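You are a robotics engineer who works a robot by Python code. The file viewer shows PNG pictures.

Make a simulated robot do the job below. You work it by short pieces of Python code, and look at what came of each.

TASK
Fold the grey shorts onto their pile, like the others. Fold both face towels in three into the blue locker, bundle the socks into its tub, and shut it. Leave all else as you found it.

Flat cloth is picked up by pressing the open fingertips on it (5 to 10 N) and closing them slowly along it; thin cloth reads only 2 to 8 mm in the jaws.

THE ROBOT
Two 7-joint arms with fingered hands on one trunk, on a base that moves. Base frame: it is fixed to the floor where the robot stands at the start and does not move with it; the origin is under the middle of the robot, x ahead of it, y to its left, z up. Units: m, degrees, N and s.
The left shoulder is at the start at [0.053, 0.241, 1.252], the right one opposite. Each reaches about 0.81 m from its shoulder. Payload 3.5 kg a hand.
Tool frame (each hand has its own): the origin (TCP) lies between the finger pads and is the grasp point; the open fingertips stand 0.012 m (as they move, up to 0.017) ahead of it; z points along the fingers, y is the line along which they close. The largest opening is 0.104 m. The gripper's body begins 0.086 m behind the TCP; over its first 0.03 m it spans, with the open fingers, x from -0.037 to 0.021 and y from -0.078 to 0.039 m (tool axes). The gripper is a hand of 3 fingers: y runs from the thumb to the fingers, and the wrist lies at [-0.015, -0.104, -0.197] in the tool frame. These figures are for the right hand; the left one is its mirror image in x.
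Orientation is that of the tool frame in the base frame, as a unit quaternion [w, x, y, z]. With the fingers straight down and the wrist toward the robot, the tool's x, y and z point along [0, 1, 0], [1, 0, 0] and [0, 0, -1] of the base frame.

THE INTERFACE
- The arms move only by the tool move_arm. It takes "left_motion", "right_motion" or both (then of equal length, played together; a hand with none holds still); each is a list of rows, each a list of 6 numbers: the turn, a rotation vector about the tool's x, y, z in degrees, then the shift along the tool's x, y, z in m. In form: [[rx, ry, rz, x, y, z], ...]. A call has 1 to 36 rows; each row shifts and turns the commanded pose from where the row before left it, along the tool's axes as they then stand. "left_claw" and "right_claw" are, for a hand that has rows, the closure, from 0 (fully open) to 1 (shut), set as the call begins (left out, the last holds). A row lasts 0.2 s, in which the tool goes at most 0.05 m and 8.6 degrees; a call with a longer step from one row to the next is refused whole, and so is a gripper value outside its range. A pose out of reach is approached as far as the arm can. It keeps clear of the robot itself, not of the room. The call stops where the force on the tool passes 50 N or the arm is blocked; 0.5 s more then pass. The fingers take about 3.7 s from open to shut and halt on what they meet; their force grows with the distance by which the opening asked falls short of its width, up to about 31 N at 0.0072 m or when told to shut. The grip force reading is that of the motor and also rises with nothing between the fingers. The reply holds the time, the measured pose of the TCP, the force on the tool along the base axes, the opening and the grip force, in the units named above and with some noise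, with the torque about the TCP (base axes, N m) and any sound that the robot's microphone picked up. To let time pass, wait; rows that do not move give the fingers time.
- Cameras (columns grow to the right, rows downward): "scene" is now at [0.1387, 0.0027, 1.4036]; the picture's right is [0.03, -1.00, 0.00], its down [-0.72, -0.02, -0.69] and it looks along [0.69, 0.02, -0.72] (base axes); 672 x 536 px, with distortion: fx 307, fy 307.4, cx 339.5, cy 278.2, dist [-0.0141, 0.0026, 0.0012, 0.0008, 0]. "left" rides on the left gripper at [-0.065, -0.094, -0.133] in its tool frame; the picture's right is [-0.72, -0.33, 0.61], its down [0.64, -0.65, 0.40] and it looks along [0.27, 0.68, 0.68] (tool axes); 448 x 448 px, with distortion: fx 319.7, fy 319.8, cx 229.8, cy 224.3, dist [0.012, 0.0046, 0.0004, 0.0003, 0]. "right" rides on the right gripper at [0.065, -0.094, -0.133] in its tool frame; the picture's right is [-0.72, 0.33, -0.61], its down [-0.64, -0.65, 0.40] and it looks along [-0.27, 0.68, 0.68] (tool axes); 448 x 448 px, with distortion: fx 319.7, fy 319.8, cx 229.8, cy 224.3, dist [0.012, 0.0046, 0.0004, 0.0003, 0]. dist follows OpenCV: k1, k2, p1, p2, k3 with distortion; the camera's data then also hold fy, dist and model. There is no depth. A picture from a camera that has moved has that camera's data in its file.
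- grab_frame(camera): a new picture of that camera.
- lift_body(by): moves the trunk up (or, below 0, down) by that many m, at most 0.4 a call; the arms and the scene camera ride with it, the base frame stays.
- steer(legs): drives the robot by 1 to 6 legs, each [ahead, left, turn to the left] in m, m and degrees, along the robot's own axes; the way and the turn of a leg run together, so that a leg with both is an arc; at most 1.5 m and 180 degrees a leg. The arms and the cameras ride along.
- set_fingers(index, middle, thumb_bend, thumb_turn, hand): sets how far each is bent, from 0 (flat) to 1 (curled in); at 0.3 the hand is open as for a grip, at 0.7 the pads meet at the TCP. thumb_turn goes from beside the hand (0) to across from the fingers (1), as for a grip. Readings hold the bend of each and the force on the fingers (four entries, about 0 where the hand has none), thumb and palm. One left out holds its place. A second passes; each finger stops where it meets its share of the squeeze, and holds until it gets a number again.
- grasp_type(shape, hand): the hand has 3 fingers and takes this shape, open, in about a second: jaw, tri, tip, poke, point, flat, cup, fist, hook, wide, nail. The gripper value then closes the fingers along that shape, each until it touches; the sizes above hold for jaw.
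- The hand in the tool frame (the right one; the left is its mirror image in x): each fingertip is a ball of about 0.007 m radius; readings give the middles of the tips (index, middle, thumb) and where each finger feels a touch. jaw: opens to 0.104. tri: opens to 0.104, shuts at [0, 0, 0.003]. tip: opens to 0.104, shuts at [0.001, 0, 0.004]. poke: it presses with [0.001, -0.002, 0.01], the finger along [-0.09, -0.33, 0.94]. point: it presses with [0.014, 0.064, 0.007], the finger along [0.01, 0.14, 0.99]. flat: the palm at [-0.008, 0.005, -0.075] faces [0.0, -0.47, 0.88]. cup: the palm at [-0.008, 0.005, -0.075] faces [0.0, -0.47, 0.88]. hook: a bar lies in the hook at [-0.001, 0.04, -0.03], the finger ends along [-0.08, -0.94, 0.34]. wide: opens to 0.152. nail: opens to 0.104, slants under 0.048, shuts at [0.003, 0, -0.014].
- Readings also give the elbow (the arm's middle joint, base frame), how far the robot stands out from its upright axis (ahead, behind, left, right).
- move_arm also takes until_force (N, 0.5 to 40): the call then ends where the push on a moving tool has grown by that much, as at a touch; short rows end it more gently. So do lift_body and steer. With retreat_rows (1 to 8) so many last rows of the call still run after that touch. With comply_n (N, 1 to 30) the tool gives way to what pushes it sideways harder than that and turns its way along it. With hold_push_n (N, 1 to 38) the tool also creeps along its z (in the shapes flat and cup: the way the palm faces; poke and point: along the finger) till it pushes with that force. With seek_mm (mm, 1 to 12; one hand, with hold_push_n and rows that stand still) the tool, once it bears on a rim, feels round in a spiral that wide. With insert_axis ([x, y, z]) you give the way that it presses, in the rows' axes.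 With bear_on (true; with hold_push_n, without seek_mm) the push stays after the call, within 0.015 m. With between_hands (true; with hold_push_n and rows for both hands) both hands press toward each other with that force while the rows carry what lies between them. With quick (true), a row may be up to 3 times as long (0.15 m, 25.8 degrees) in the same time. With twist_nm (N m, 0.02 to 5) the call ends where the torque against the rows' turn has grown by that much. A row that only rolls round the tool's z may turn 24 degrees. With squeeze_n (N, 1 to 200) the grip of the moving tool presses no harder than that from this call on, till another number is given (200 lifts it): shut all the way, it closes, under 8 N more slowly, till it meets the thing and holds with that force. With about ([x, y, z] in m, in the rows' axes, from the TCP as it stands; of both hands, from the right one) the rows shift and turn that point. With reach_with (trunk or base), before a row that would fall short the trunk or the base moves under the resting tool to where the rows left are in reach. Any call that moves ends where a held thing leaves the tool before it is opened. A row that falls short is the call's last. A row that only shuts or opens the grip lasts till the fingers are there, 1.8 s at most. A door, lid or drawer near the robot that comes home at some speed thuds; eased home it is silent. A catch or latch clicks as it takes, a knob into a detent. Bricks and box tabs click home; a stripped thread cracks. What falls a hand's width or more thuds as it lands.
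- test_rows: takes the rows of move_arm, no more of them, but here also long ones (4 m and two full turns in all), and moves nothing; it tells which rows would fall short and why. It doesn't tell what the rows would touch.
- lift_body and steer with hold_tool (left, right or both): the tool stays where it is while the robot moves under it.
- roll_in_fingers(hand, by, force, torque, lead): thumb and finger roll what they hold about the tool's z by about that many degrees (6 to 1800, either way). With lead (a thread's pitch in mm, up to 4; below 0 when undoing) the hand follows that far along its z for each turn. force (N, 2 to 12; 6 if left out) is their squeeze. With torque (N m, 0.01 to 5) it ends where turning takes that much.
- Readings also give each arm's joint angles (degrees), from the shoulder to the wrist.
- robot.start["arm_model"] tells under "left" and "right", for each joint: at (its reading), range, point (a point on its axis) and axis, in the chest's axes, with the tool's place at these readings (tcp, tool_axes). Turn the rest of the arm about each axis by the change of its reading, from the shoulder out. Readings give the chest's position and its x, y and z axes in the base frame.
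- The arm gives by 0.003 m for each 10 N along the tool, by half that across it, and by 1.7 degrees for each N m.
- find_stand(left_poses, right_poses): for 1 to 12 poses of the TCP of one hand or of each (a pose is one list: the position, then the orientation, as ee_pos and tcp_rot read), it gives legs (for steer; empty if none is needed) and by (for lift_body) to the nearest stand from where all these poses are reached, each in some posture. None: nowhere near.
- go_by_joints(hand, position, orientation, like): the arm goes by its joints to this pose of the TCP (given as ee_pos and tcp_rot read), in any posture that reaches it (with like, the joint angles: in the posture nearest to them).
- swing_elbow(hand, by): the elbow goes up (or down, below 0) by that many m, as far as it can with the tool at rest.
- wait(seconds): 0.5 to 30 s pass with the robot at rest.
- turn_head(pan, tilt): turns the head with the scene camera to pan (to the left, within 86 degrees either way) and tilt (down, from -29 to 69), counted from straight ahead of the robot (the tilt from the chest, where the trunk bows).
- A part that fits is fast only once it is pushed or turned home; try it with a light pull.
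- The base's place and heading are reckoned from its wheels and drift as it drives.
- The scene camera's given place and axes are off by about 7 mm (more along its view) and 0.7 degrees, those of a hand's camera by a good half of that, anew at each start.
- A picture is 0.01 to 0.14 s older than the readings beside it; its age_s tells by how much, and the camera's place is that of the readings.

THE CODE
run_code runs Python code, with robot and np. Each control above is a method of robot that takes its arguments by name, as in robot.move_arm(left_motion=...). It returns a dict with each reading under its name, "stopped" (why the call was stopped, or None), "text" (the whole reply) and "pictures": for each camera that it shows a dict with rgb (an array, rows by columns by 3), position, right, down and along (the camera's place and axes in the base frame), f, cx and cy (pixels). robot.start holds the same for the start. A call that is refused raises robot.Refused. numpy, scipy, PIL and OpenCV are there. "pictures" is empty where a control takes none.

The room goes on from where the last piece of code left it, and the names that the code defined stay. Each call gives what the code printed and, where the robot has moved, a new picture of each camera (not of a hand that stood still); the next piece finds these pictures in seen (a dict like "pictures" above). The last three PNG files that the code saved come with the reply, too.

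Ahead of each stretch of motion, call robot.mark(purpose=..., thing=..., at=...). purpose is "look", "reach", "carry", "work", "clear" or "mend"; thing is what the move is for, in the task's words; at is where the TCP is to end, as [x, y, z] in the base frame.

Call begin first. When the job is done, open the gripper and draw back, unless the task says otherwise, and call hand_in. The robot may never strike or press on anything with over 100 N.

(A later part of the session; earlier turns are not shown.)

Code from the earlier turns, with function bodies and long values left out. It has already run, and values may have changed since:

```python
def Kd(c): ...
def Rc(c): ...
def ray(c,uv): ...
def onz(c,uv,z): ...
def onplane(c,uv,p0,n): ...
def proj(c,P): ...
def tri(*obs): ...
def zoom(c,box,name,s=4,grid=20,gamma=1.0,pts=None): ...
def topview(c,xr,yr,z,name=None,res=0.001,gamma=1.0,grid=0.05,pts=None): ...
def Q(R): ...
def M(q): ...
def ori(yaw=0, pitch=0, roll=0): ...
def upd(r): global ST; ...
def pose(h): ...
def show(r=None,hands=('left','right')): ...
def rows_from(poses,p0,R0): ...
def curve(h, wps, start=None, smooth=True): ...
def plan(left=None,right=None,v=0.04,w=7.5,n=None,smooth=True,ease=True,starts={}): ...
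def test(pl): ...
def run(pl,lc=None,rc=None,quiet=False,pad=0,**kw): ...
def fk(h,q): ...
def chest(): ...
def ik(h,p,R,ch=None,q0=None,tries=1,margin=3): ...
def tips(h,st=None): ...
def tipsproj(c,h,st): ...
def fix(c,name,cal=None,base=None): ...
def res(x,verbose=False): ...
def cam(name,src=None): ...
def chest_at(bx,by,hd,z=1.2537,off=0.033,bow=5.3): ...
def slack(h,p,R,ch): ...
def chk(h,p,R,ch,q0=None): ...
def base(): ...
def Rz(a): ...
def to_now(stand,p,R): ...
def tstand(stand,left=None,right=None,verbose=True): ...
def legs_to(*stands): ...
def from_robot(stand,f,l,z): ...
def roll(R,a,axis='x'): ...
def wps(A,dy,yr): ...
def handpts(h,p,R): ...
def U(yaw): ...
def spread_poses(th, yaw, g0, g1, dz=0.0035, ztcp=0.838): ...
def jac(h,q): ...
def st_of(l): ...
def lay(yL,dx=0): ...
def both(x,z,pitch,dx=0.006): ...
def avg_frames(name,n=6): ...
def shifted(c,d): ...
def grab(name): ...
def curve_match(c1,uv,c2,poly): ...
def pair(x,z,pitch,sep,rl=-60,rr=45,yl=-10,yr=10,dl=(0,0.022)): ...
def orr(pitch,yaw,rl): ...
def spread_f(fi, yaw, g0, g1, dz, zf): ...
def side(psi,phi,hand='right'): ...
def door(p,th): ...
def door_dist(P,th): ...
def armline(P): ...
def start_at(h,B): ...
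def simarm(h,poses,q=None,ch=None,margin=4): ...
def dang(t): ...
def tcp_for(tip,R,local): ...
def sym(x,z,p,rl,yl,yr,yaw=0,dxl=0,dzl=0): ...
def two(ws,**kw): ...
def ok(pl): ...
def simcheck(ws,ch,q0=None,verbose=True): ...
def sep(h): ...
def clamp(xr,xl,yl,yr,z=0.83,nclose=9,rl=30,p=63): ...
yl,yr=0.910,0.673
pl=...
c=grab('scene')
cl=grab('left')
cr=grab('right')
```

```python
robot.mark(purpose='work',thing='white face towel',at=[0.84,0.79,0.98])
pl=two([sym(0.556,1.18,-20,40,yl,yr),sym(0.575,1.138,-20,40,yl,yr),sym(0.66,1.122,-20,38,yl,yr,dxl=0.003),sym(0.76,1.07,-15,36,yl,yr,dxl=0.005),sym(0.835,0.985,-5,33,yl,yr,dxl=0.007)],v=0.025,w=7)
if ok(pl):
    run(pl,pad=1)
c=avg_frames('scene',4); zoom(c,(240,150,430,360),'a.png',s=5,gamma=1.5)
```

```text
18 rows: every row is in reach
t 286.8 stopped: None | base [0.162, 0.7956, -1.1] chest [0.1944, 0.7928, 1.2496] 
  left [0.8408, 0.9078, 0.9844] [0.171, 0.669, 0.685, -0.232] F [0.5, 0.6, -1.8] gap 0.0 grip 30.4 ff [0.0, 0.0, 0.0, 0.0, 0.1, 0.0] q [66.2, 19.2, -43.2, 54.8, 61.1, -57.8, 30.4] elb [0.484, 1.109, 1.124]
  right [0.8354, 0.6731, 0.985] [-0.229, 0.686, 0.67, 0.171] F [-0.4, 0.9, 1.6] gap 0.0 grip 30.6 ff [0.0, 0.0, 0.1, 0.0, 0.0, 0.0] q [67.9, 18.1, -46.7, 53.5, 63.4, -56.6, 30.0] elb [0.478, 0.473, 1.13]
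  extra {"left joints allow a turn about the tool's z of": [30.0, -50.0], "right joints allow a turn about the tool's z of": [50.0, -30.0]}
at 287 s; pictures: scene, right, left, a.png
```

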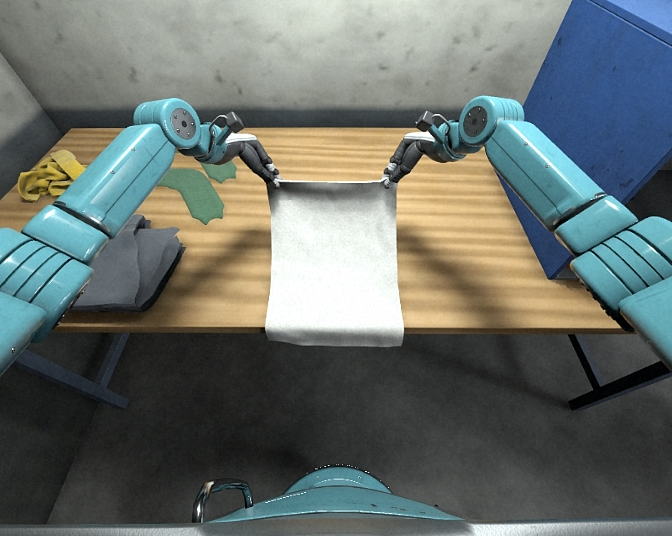

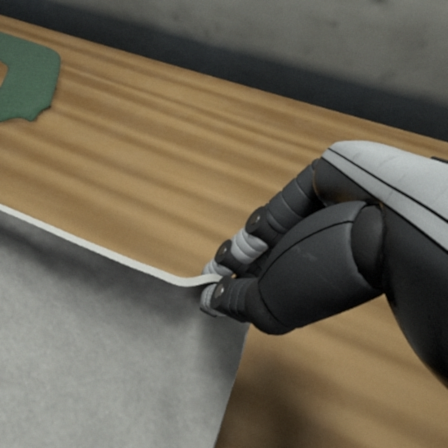

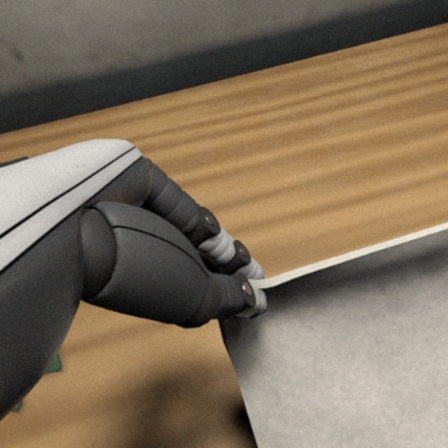

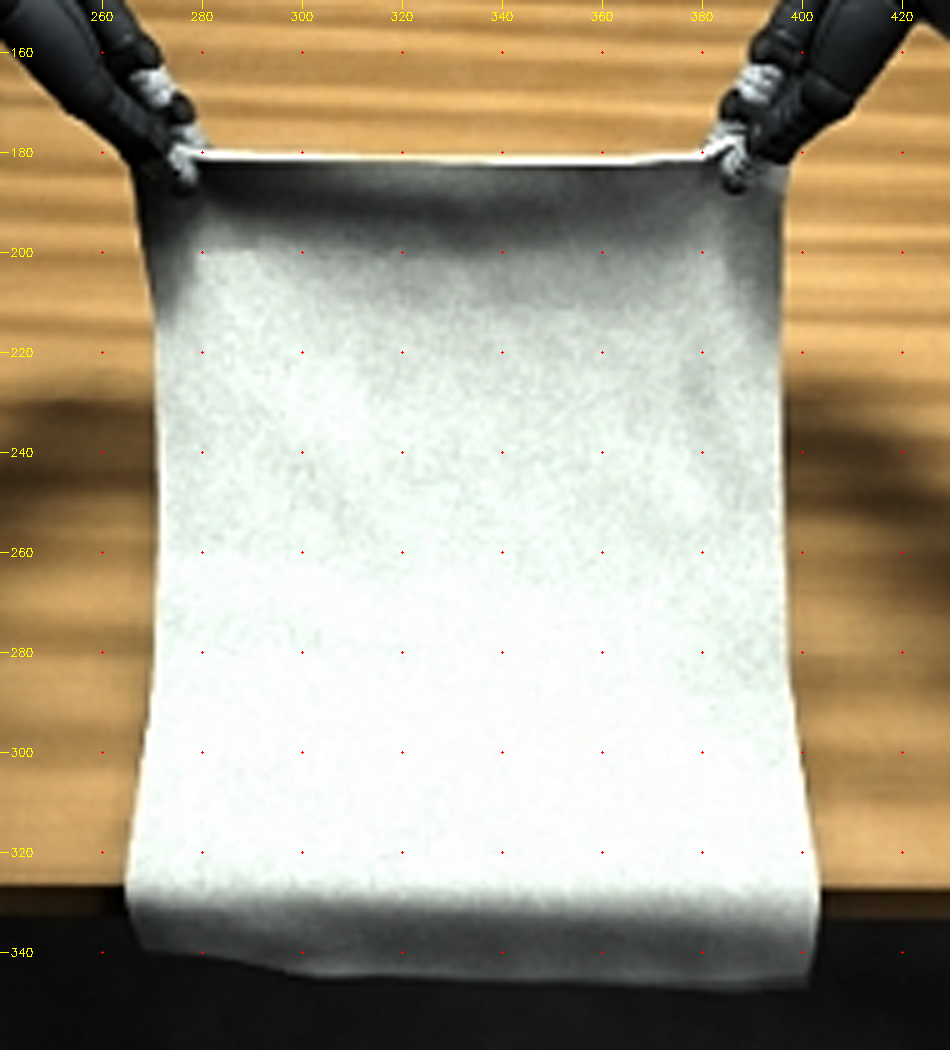

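```python
pl=two([sym(0.870,0.985,5,33,yl-0.002,yr,dxl=0.001)],v=0.015)
if ok(pl):
    run(pl,pad=1)
c=avg_frames('scene',4); zoom(c,(240,150,430,360),'a.png',s=5,gamma=1.5)
```

```text
4 rows: every row is in reach
t 292.7 stopped: None | base [0.162, 0.7956, -1.1] chest [0.1944, 0.7926, 1.2496] 
  left [0.8712, 0.9082, 0.9855] [0.229, 0.688, 0.667, -0.17] F [0.0, 0.7, -2.3] gap 0.0 grip 30.9 ff [0.0, 0.0, 0.0, 0.0, 0.0, 0.0] q [65.3, 17.6, -42.0, 51.4, 59.7, -47.2, 23.6] elb [0.484, 1.101, 1.119]
  right [0.8701, 0.6733, 0.9854] [-0.171, 0.669, 0.686, 0.232] F [-0.2, 0.9, 1.1] gap 0.0 grip 31.3 ff [0.1, 0.0, 0.1, 0.1, 0.0, 0.1] q [67.5, 15.4, -45.0, 47.6, 62.8, -45.4, 21.8] elb [0.48, 0.487, 1.127]
  extra {"left joints allow a turn about the tool's z of": [20.0, -60.0], "right joints allow a turn about the tool's z of": [50.0, -20.0]}
at 293 s; pictures: scene, right, left, a.png
```

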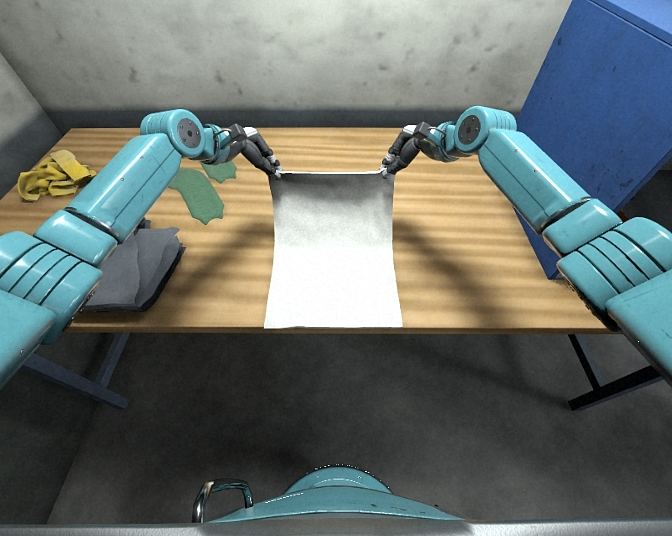

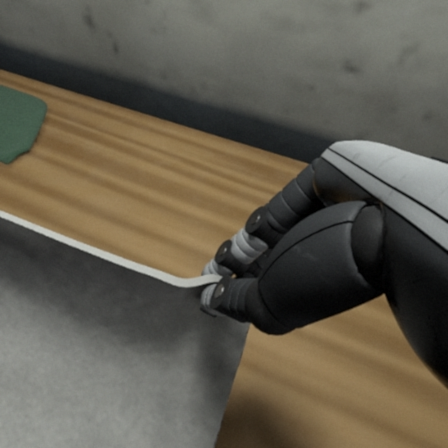

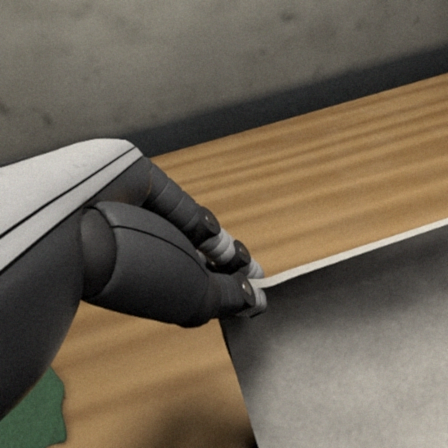

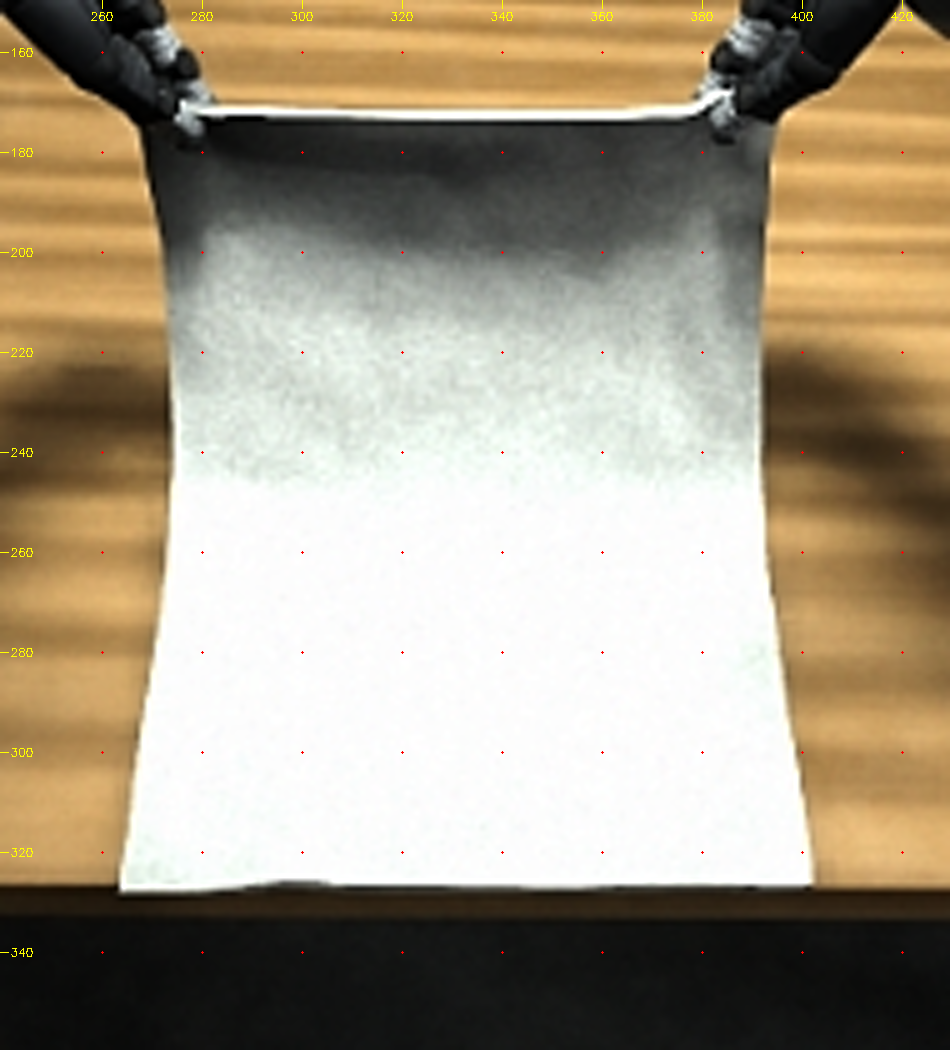

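```python
print(onz(c,[(263.5,328),(402.3,327)],0.824).round(4))
robot.mark(purpose='work',thing='white face towel',at=[0.75,0.79,0.85])
pl=two([sym(0.866,0.945,14,33,yl-0.002,yr,dxl=0.003),sym(0.815,0.908,30,32,yl-0.002,yr,dxl=0.003),sym(0.752,0.85,42,30,yl-0.002,yr,dxl=0.003)],v=0.025,w=6)
if ok(pl):
    run(pl,pad=1)
c=avg_frames('scene',4); topview(c,(0.5,0.95),(0.58,1.0),0.832,'a.png',res=0.0005,gamma=1.5,grid=0.02)
```

```text
[[0.582  0.9318 0.824 ]
 [0.5773 0.653  0.824 ]]
9 rows: every row is in reach
t 296.0 stopped: None | base [0.162, 0.7956, -1.1] chest [0.1944, 0.7928, 1.2498] 
  left [0.7546, 0.9077, 0.8505] [0.417, 0.702, 0.573, 0.071] F [0.1, 0.7, -1.2] gap 0.0 grip 30.5 ff [0.0, 0.0, 0.1, 0.0, 0.1, 0.0] q [19.8, 19.4, -30.2, 76.3, 26.2, 3.1, 20.3] elb [0.3159, 1.118, 0.974]
  right [0.7517, 0.6734, 0.85] [0.072, 0.574, 0.702, 0.415] F [0.7, 0.7, 2.3] gap 0.0 grip 31.1 ff [0.0, 0.0, 0.0, 0.0, 0.0, 0.1] q [21.7, 19.3, -32.9, 75.0, 26.1, 3.5, 21.2] elb [0.313, 0.465, 0.976]
  extra {"left joints allow a turn about the tool's z of": [290.0, -20.0], "right joints allow a turn about the tool's z of": [20.0, -290.0]}
at 296 s; pictures: scene, right, left, a.png
```

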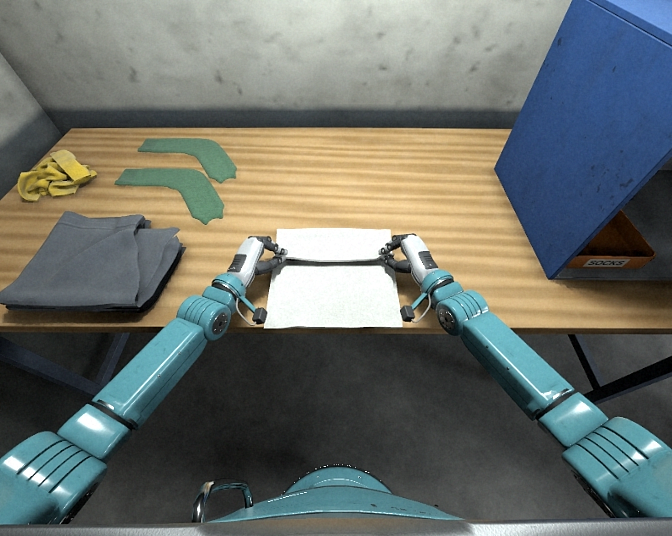

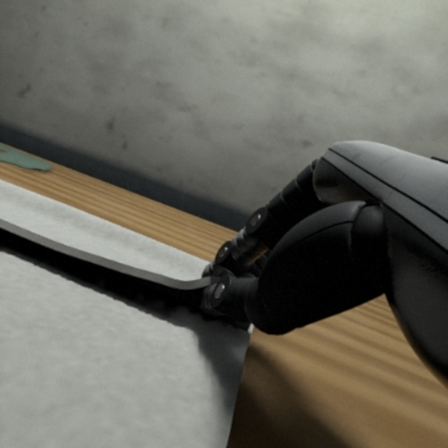

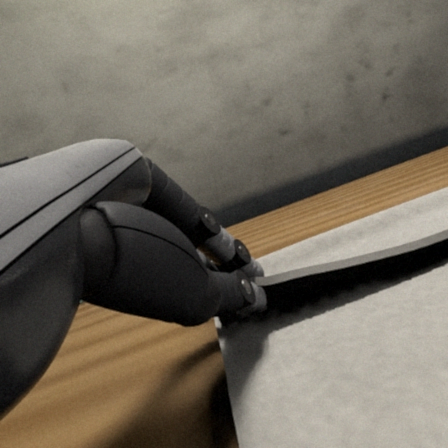

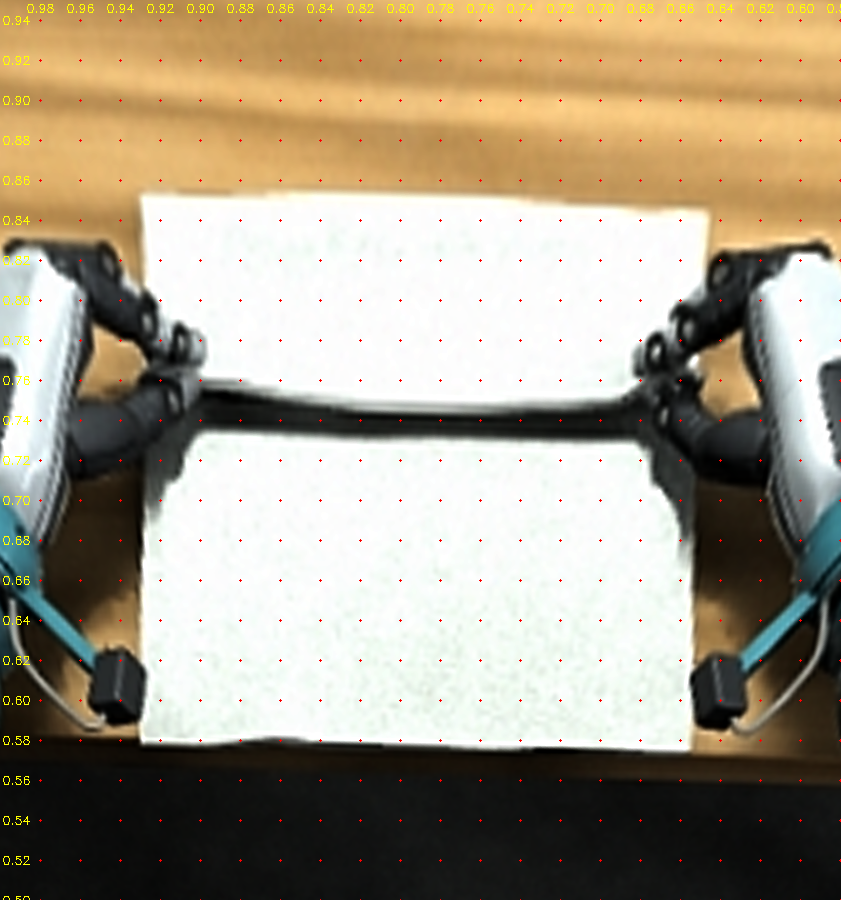

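```python
yl,yr=0.908,0.673
run(two([sym(0.742,0.848,43,30,yl,yr,dxl=0.003)],n=2),quiet=True)
robot.mark(purpose='clear',thing='white face towel',at=[0.68,0.79,0.875])
pl=two([sym(0.742,0.853,43,30,yl,yr,dxl=0.003)],n=3,ease=False)
run(pl,lc=0.5,rc=0.5,quiet=True)
pl=two([sym(0.712,0.862,44,30,yl+0.008,yr-0.008,dxl=0.003),sym(0.64,0.885,48,30,yl+0.012,yr-0.012,dxl=0.004),sym(0.565,0.872,56,30,yl+0.008,yr-0.008,dxl=0.006),sym(0.562,0.83,63,30,yl,yr,dxl=0.007)],v=0.03)
if ok(pl): run(pl)
c=avg_frames('scene',4); topview(c,(0.5,0.95),(0.58,1.0),0.829,'a.png',res=0.0005,gamma=1.5,grid=0.02)
print(tips('left').round(3),tips('right').round(3))
```

```text
9 rows: every row is in reach
t 304.8 stopped: None | base [0.162, 0.7956, -1.1] chest [0.1944, 0.7927, 1.2498] 
  left [0.5684, 0.9083, 0.8284] [0.511, 0.678, 0.488, 0.202] F [0.1, 1.1, -0.6] gap 0.0532 grip 0.0 ff [0.1, 0.1, 0.1, 0.0, 0.0, 0.1] q [-11.1, 18.5, -25.1, 85.5, 13.2, 40.0, 10.3] elb [0.162, 1.118, 0.963]
  right [0.5616, 0.6738, 0.83] [0.204, 0.489, 0.677, 0.511] F [1.5, 0.6, 3.0] gap 0.0532 grip 0.1 ff [0.1, 0.0, 0.0, 0.0, 0.1, 0.0] q [-10.5, 19.1, -26.8, 85.7, 13.1, 39.9, 10.6] elb [0.154, 0.466, 0.963]
  extra {"left joints allow a turn about the tool's z of": [130.0, -40.0], "right joints allow a turn about the tool's z of": [50.0, -130.0]}
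[[0.584 0.901 0.858]
 [0.591 0.916 0.854]
 [0.555 0.907 0.796]] [[0.577 0.68  0.859]
 [0.584 0.666 0.855]
 [0.548 0.676 0.798]]
at 305 s; pictures: scene, right, left, a.png
```

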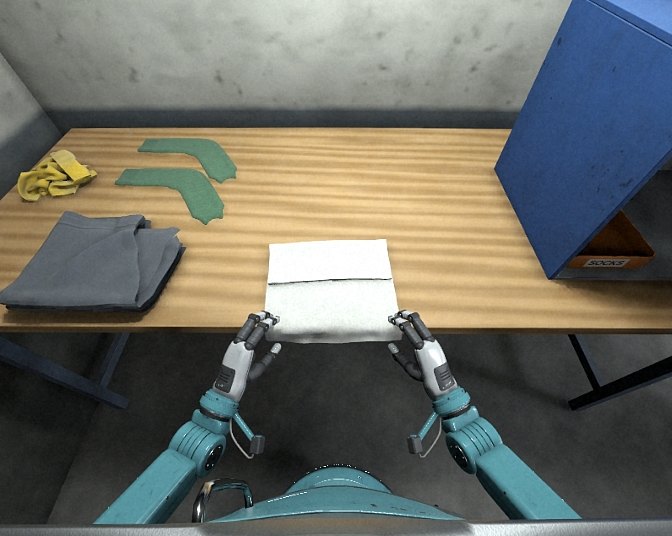

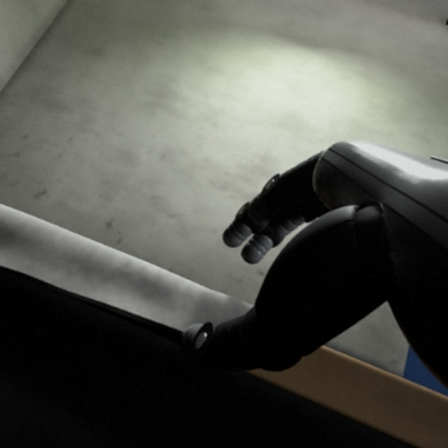

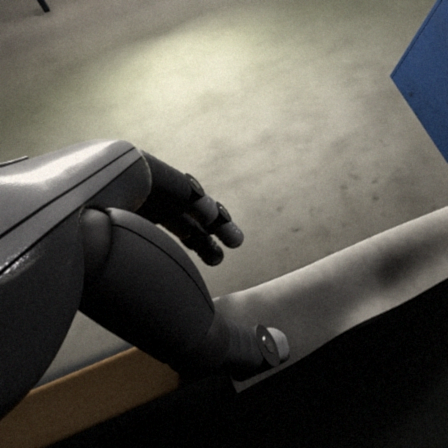

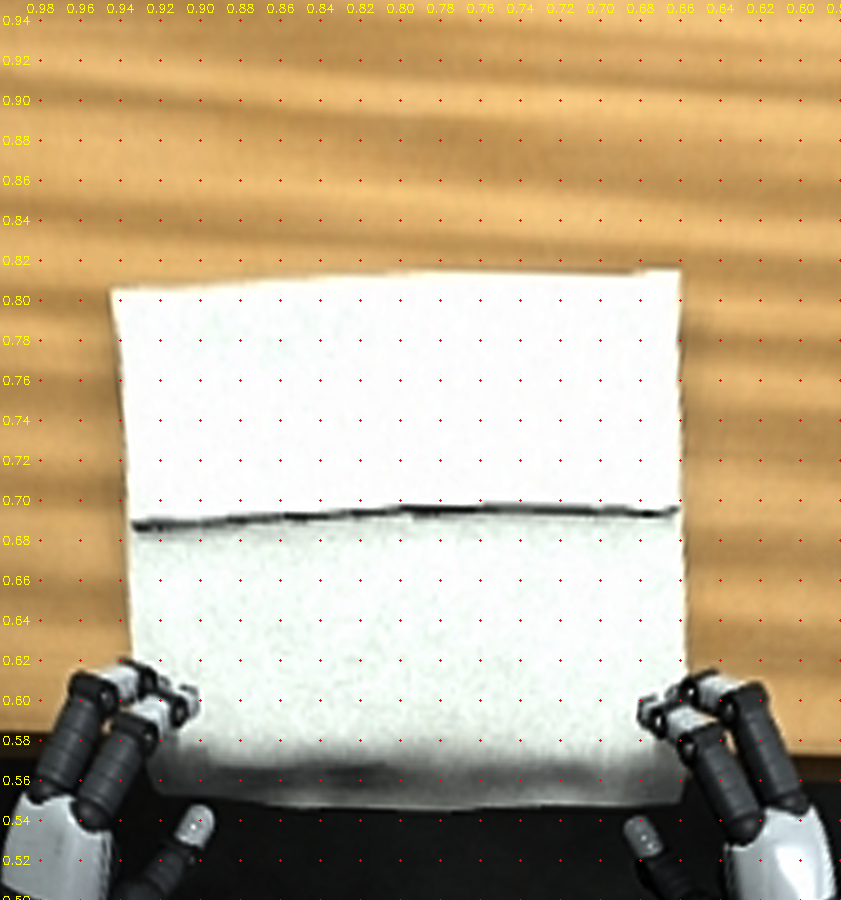

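```python
cl=avg_frames('left',6);cr=avg_frames('right',6)
zoom(c,(240,290,430,370),'a.png',s=7)
zoom(cl,(170,200,448,420),'b.png',s=4,gamma=0.5)
zoom(cr,(0,180,300,400),'c.png',s=4,gamma=0.5)
```

```text
at 305 s; pictures: a.png, b.png, c.png
```

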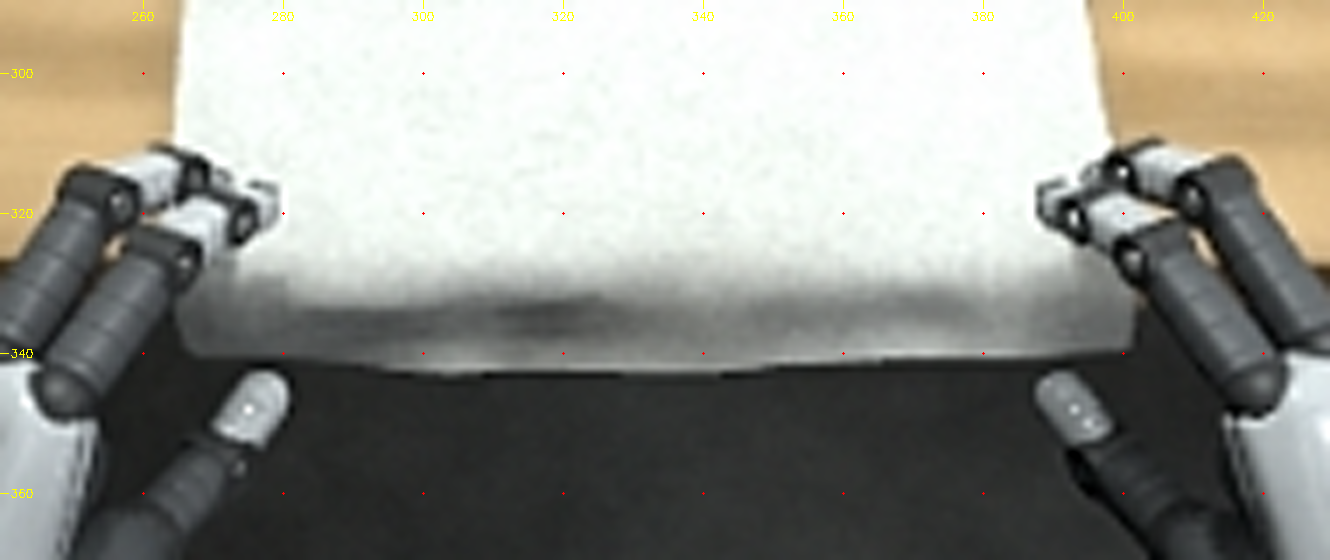

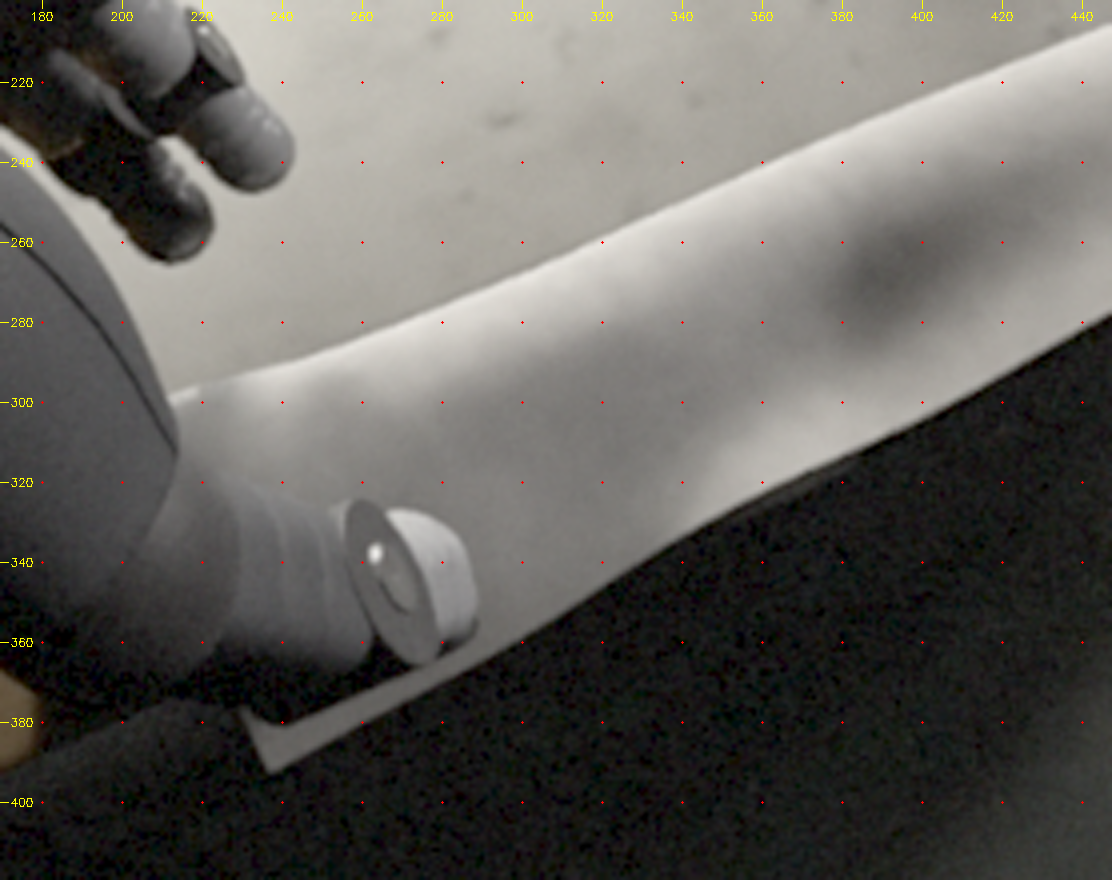

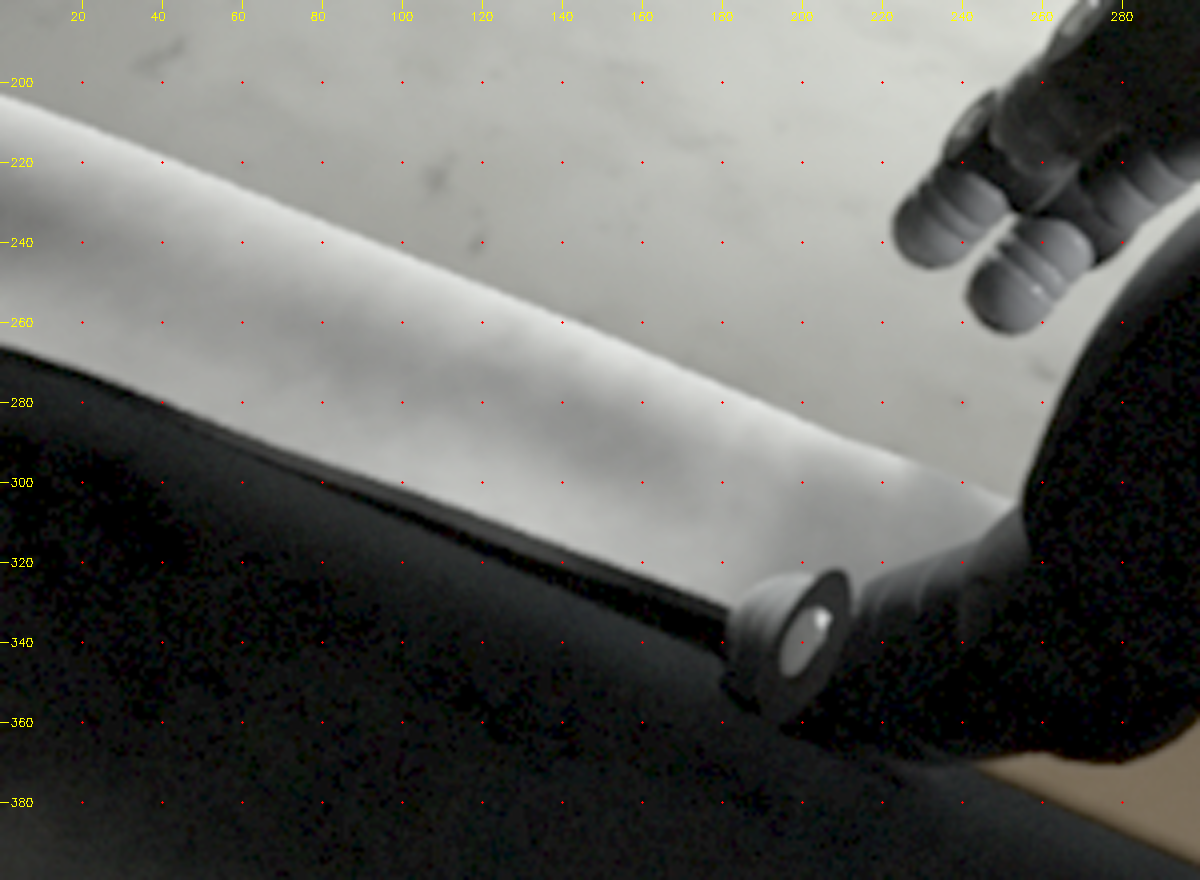

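```python
print(tri((c,(267.5,340.5)),(cl,(237.5,393))))
poly=[(267.5,340.5),(285,341),(302,343),(340,343),(360,341.3),(385,340.5),(401.5,339.5)]
for uv in [(175,331),(140,319),(80,296),(20,272)]: print(curve_match(cr,uv,c,poly))
for uv in [(280,370),(320,346),(400,305)]: print(curve_match(cl,uv,c,poly))
print(onz(c,[(240,326.7),(440,327.7)],0.8206).round(4))
```

```text
(array([0.5752, 0.9304, 0.7796]), [[0.5, 0.0], [-2.0, 0.4]])
(array([0.5617, 0.688 , 0.7963]), array([384., 341.]), [[0.0, 0.0], [-0.0, 0.0]])
(array([0.562 , 0.7075, 0.795 ]), array([375., 341.]), [[0.3, 0.0], [-0.1, 0.0]])
(array([0.5622, 0.7429, 0.7936]), array([357., 342.]), [[-0.5, -0.1], [0.1, -0.1]])
(array([0.5599, 0.7774, 0.7932]), array([341., 343.]), [[0.4, 0.0], [-0.1, 0.1]])
(array([0.5732, 0.9057, 0.7813]), array([280., 341.]), [[0.3, -0.0], [-0.1, -0.0]])
(array([0.5695, 0.8833, 0.7846]), array([290., 342.]), [[-0.5, 0.0], [0.1, 0.0]])
(array([0.564 , 0.8386, 0.7877]), array([311., 343.]), [[0.8, -0.1], [-0.1, -0.1]])
[[0.588  0.9808 0.8206]
 [0.5757 0.576  0.8206]]
at 305 s; pictures: none, as the robot has not moved
```

```python
def from_thumb(th,R,gap): return np.array(th,float)-R@[0,-(gap/2+0.0075),0.003]
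yl,yr=0.909,0.677
RL,RR=orr(78,0,-30),orr(78,0,30)
g0=0.066
robot.mark(purpose='reach',thing='white face towel',at=[0.558,0.79,0.823])
pl=plan(left=[(from_thumb([0.556,yl,0.770],RL,g0),RL),(from_thumb([0.583,yl,0.7675],RL,g0),RL)],right=[(from_thumb([0.548,yr,0.784],RR,g0),RR),(from_thumb([0.569,yr,0.7825],RR,g0),RR)],v=0.015,w=5)
ok(pl)
TL=np.array([(0.583,0.7675),(0.573,0.774),(0.564,0.781),(0.558,0.791),(0.556,0.803),(0.557,0.813)])
TR=np.array([(0.569,0.7825),(0.566,0.787),(0.562,0.793),(0.559,0.80),(0.558,0.807),(0.558,0.813)])
def scoop(T,y,R,g0,n1=7):
    n=int(np.ceil(g0/0.0056)); out=[]
    for i in range(1,n+1):
        u=min(i/n1,1)*(len(T)-1); th=[np.interp(u,range(len(T)),T[:,0]),y,np.interp(u,range(len(T)),T[:,1])]
        out.append((from_thumb(th,R,max(g0-0.0056*i,0)),R))
    return out
SL,SR=scoop(TL,yl,RL,g0),scoop(TR,yr,RR,g0)
print(np.array([p for p,R in SL]).round(3))
W=[sym(0.56,0.823,78,30,yl,yr),sym(0.50,0.838,70,30,yl,yr),sym(0.445,0.86,55,32,yl,yr),sym(0.50,0.935,20,36,yl,yr),sym(0.59,0.935,-20,42,yl,yr),sym(0.662,0.856,-50,45,yl,yr)]
ok(two(W))
```

```text
6 rows: every row is in reach
[[0.581 0.91  0.81 ]
 [0.574 0.91  0.812]
 [0.567 0.91  0.814]
 [0.562 0.91  0.819]
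 [0.56  0.91  0.824]
 [0.559 0.91  0.83 ]
 [0.559 0.91  0.834]
 [0.558 0.91  0.831]
 [0.558 0.91  0.829]
 [0.557 0.91  0.826]
 [0.556 0.91  0.823]
 [0.556 0.91  0.821]]
21 rows: every row is in reach
at 305 s; pictures: scene
```

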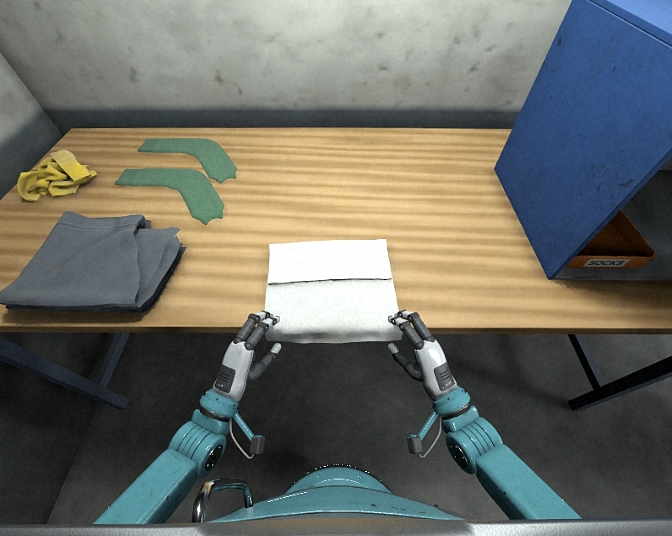

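```python
run(pl,lc=1-g0/0.104,rc=1-g0/0.104)
print(tips('left').round(3),tips('right').round(3))
```

```text
t 306.6 stopped: None | base [0.162, 0.7956, -1.1] chest [0.1943, 0.7928, 1.2498] 
  left [0.5888, 0.9101, 0.8078] [0.573, 0.646, 0.416, 0.285] F [-1.0, 0.6, -0.7] gap 0.0666 grip 0.1 ff [0.1, 0.0, 0.1, 0.0, 0.0, 0.0] q [3.2, 12.2, -28.2, 54.2, 7.9, 69.4, 11.2] elb [0.233, 1.083, 0.949]
  right [0.5752, 0.6753, 0.8224] [0.285, 0.416, 0.648, 0.571] F [1.3, 0.7, 3.1] gap 0.0627 grip 0.0 ff [0.0, 0.0, 0.1, 0.0, 0.1, 0.0] q [0.1, 14.1, -29.5, 62.5, 8.0, 64.8, 10.4] elb [0.206, 0.492, 0.951]
  extra {"left joints allow a turn about the tool's z of": [130.0, -70.0], "right joints allow a turn about the tool's z of": [70.0, -130.0]}
[[0.597 0.903 0.846]
 [0.606 0.918 0.845]
 [0.583 0.909 0.768]] [[0.585 0.683 0.862]
 [0.591 0.667 0.86 ]
 [0.569 0.677 0.782]]
at 307 s; pictures: scene, right, left
```

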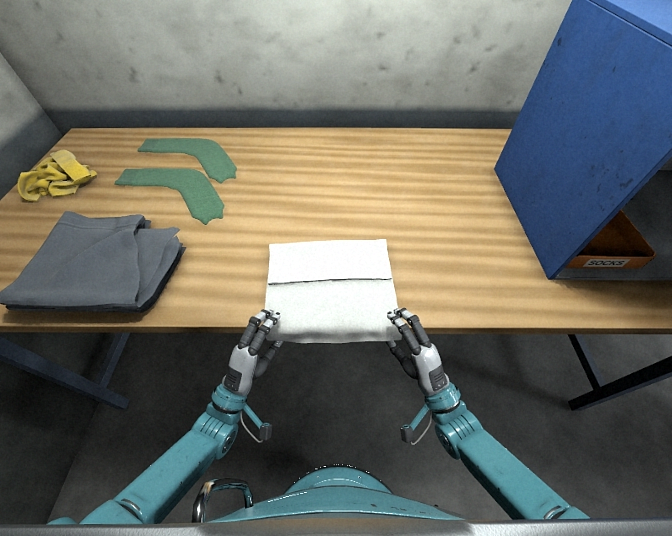

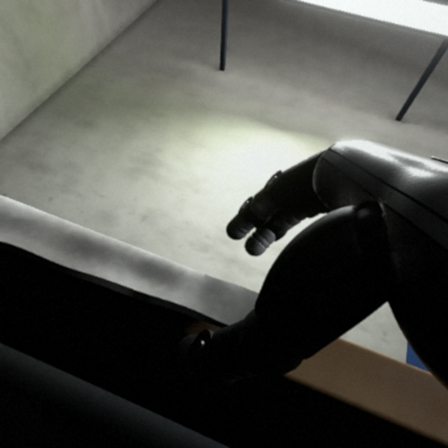

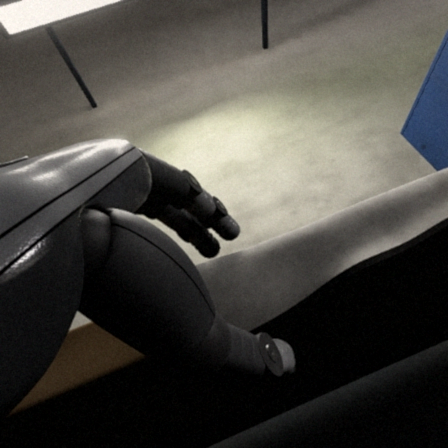

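```python
pl={'left':(rows_from(SL,*pose('left')),SL),'right':(rows_from(SR,*pose('right')),SR)}
run(pl,lc=1,rc=1,pad=3)
print(sep('left'),sep('right'),tips('left').round(3),tips('right').round(3))
c=avg_frames('scene',4); topview(c,(0.5,0.9),(0.58,1.0),0.829,'a.png',res=0.0005,gamma=1.5,grid=0.02)
```

```text
t 310.0 stopped: None | base [0.162, 0.7956, -1.1] chest [0.1944, 0.7927, 1.2498] 
  left [0.5559, 0.9112, 0.8214] [0.572, 0.646, 0.415, 0.291] F [-0.7, 1.3, -0.4] gap 0.0 grip 30.8 ff [0.0, 0.0, 0.1, 0.0, 0.1, 0.0] q [-4.5, 14.6, -27.3, 65.3, 8.0, 66.5, 8.6] elb [0.194, 1.097, 0.953]
  right [0.5568, 0.6754, 0.8212] [0.288, 0.413, 0.647, 0.573] F [1.6, 0.7, 3.6] gap 0.0 grip 31.0 ff [0.0, 0.0, 0.0, 0.1, 0.1, 0.0] q [-2.5, 14.5, -29.4, 64.0, 7.8, 66.2, 9.4] elb [0.193, 0.49, 0.952]
  extra {'left_mean force': [-0.65, 1.28, -0.41], 'right_mean force': [1.56, 0.68, 3.54], "left joints allow a turn about the tool's z of": [130.0, -70.0], "right joints allow a turn about the tool's z of": [70.0, -130.0]}
[0.0165 0.0173] [0.014  0.0178] [[0.558 0.902 0.826]
 [0.567 0.921 0.822]
 [0.558 0.911 0.812]] [[0.557 0.683 0.822]
 [0.566 0.67  0.822]
 [0.557 0.677 0.809]]
at 310 s; pictures: scene, right, left, a.png
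```

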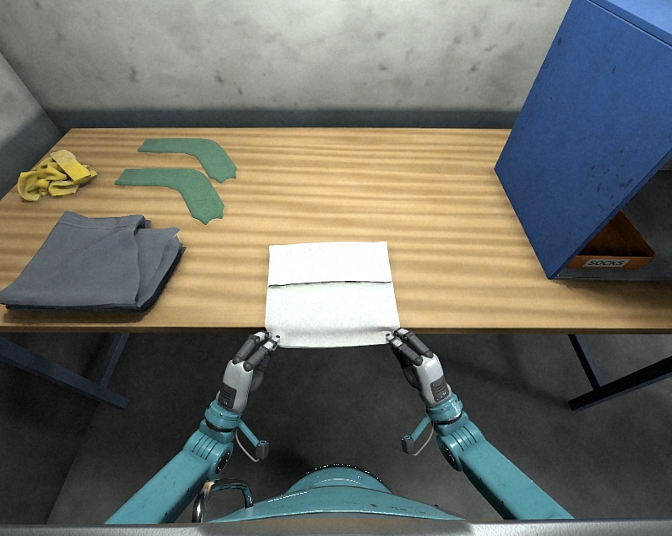

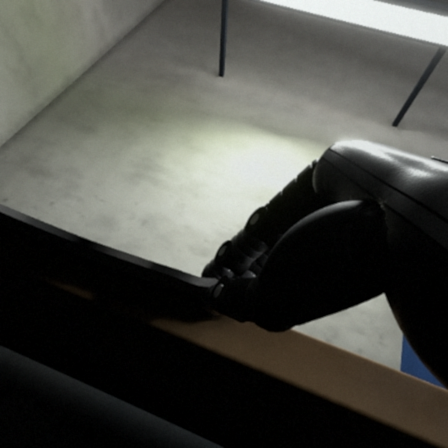

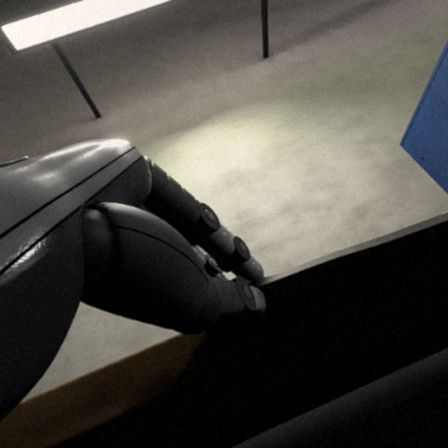

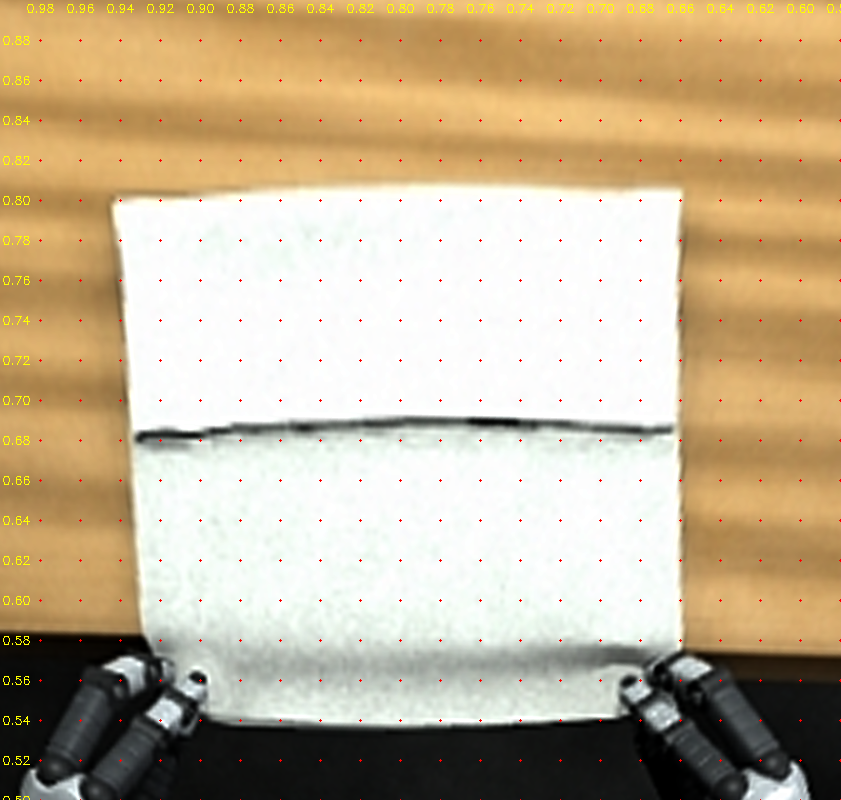

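```python
robot.mark(purpose='work',thing='white face towel',at=[0.45,0.79,0.845])
yl,yr=0.911,0.675
pl=two([sym(0.50,0.832,72,30,yl,yr,dxl=0.006),sym(0.443,0.845,62,31,yl,yr,dxl=0.011)],v=0.02)
if ok(pl): run(pl,pad=1)
c=avg_frames('scene',4); topview(c,(0.4,0.8),(0.58,1.0),0.829,'a.png',res=0.0005,gamma=1.5,grid=0.02)
```

```text
7 rows: every row is in reach
t 312.0 stopped: None | base [0.1621, 0.7956, -1.1] chest [0.1945, 0.7927, 1.2498] 
  left [0.4541, 0.9106, 0.8443] [0.511, 0.682, 0.488, 0.188] F [-0.4, 1.1, -1.2] gap 0.0 grip 30.6 ff [0.1, 0.0, 0.0, 0.0, 0.0, 0.1] q [-30.4, 22.5, -24.2, 98.9, 12.8, 44.9, 5.8] elb [0.076, 1.14, 1.003]
  right [0.4432, 0.6756, 0.8452] [0.19, 0.489, 0.68, 0.512] F [1.5, 0.7, 2.6] gap 0.0 grip 31.3 ff [0.0, 0.1, 0.0, 0.0, 0.1, 0.1] q [-30.2, 23.2, -25.9, 98.9, 12.5, 45.3, 5.5] elb [0.065, 0.447, 1.003]
  extra {"left joints allow a turn about the tool's z of": [120.0, -70.0], "right joints allow a turn about the tool's z of": [70.0, -120.0]}
at 312 s; pictures: scene, right, left, a.png
```

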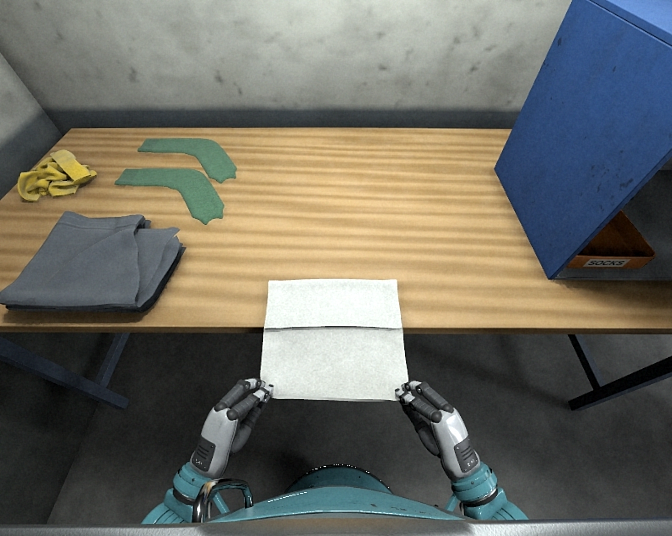

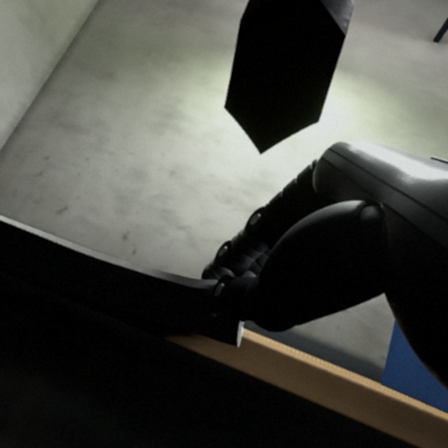

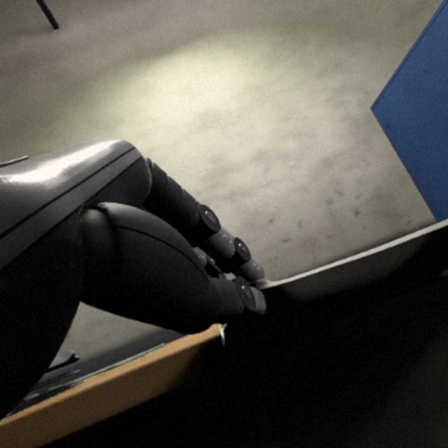

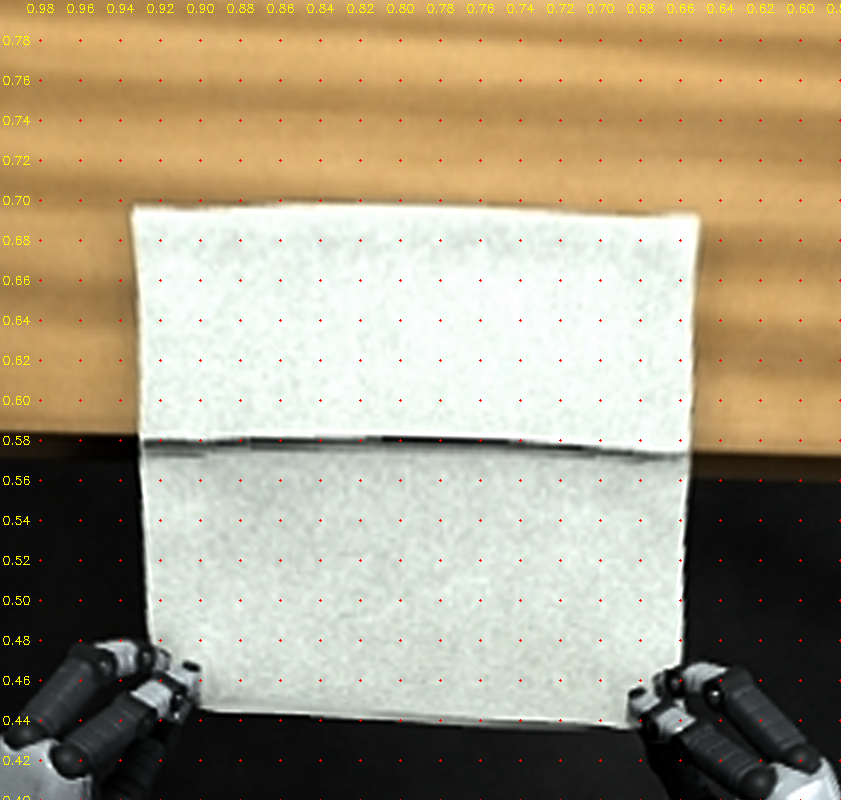

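```python
robot.mark(purpose='work',thing='white face towel',at=[0.655,0.79,0.858])
pl=two([sym(0.439,0.872,50,33,yl,yr,dxl=0.009),sym(0.485,0.917,22,36,yl,yr,dxl=0.008),sym(0.556,0.937,-5,40,yl,yr,dxl=0.007),sym(0.615,0.912,-22,43,yl,yr,dxl=0.006),sym(0.648,0.86,-32,45,yl,yr,dxl=0.006)],v=0.025,w=7)
if ok(pl): run(pl,pad=1)
c=avg_frames('scene',4); topview(c,(0.45,0.8),(0.58,1.0),0.832,'a.png',res=0.0005,gamma=1.5,grid=0.02)
```

```text
16 rows: every row is in reach
t 315.9 stopped: None | base [0.162, 0.7956, -1.1] chest [0.1946, 0.7927, 1.2493] 
  left [0.654, 0.9109, 0.861] [0.08, 0.555, 0.702, -0.439] F [0.8, 0.0, -2.8] gap 0.0 grip 30.8 ff [0.0, 0.0, 0.0, 0.0, 0.1, 0.0] q [28.3, 14.9, -11.5, 83.5, 49.8, -83.1, 38.6] elb [0.359, 1.103, 0.988]
  right [0.6467, 0.6755, 0.859] [-0.441, 0.701, 0.555, 0.078] F [-0.6, 2.1, 2.2] gap 0.0 grip 31.2 ff [0.1, 0.0, 0.0, 0.1, 0.0, 0.1] q [29.0, 13.0, -12.5, 82.5, 49.0, -83.6, 37.6] elb [0.353, 0.487, 0.988]
  extra {"left joints allow a turn about the tool's z of": [80.0, -90.0], "right joints allow a turn about the tool's z of": [90.0, -70.0]}
at 316 s; pictures: scene, right, left, a.png
```

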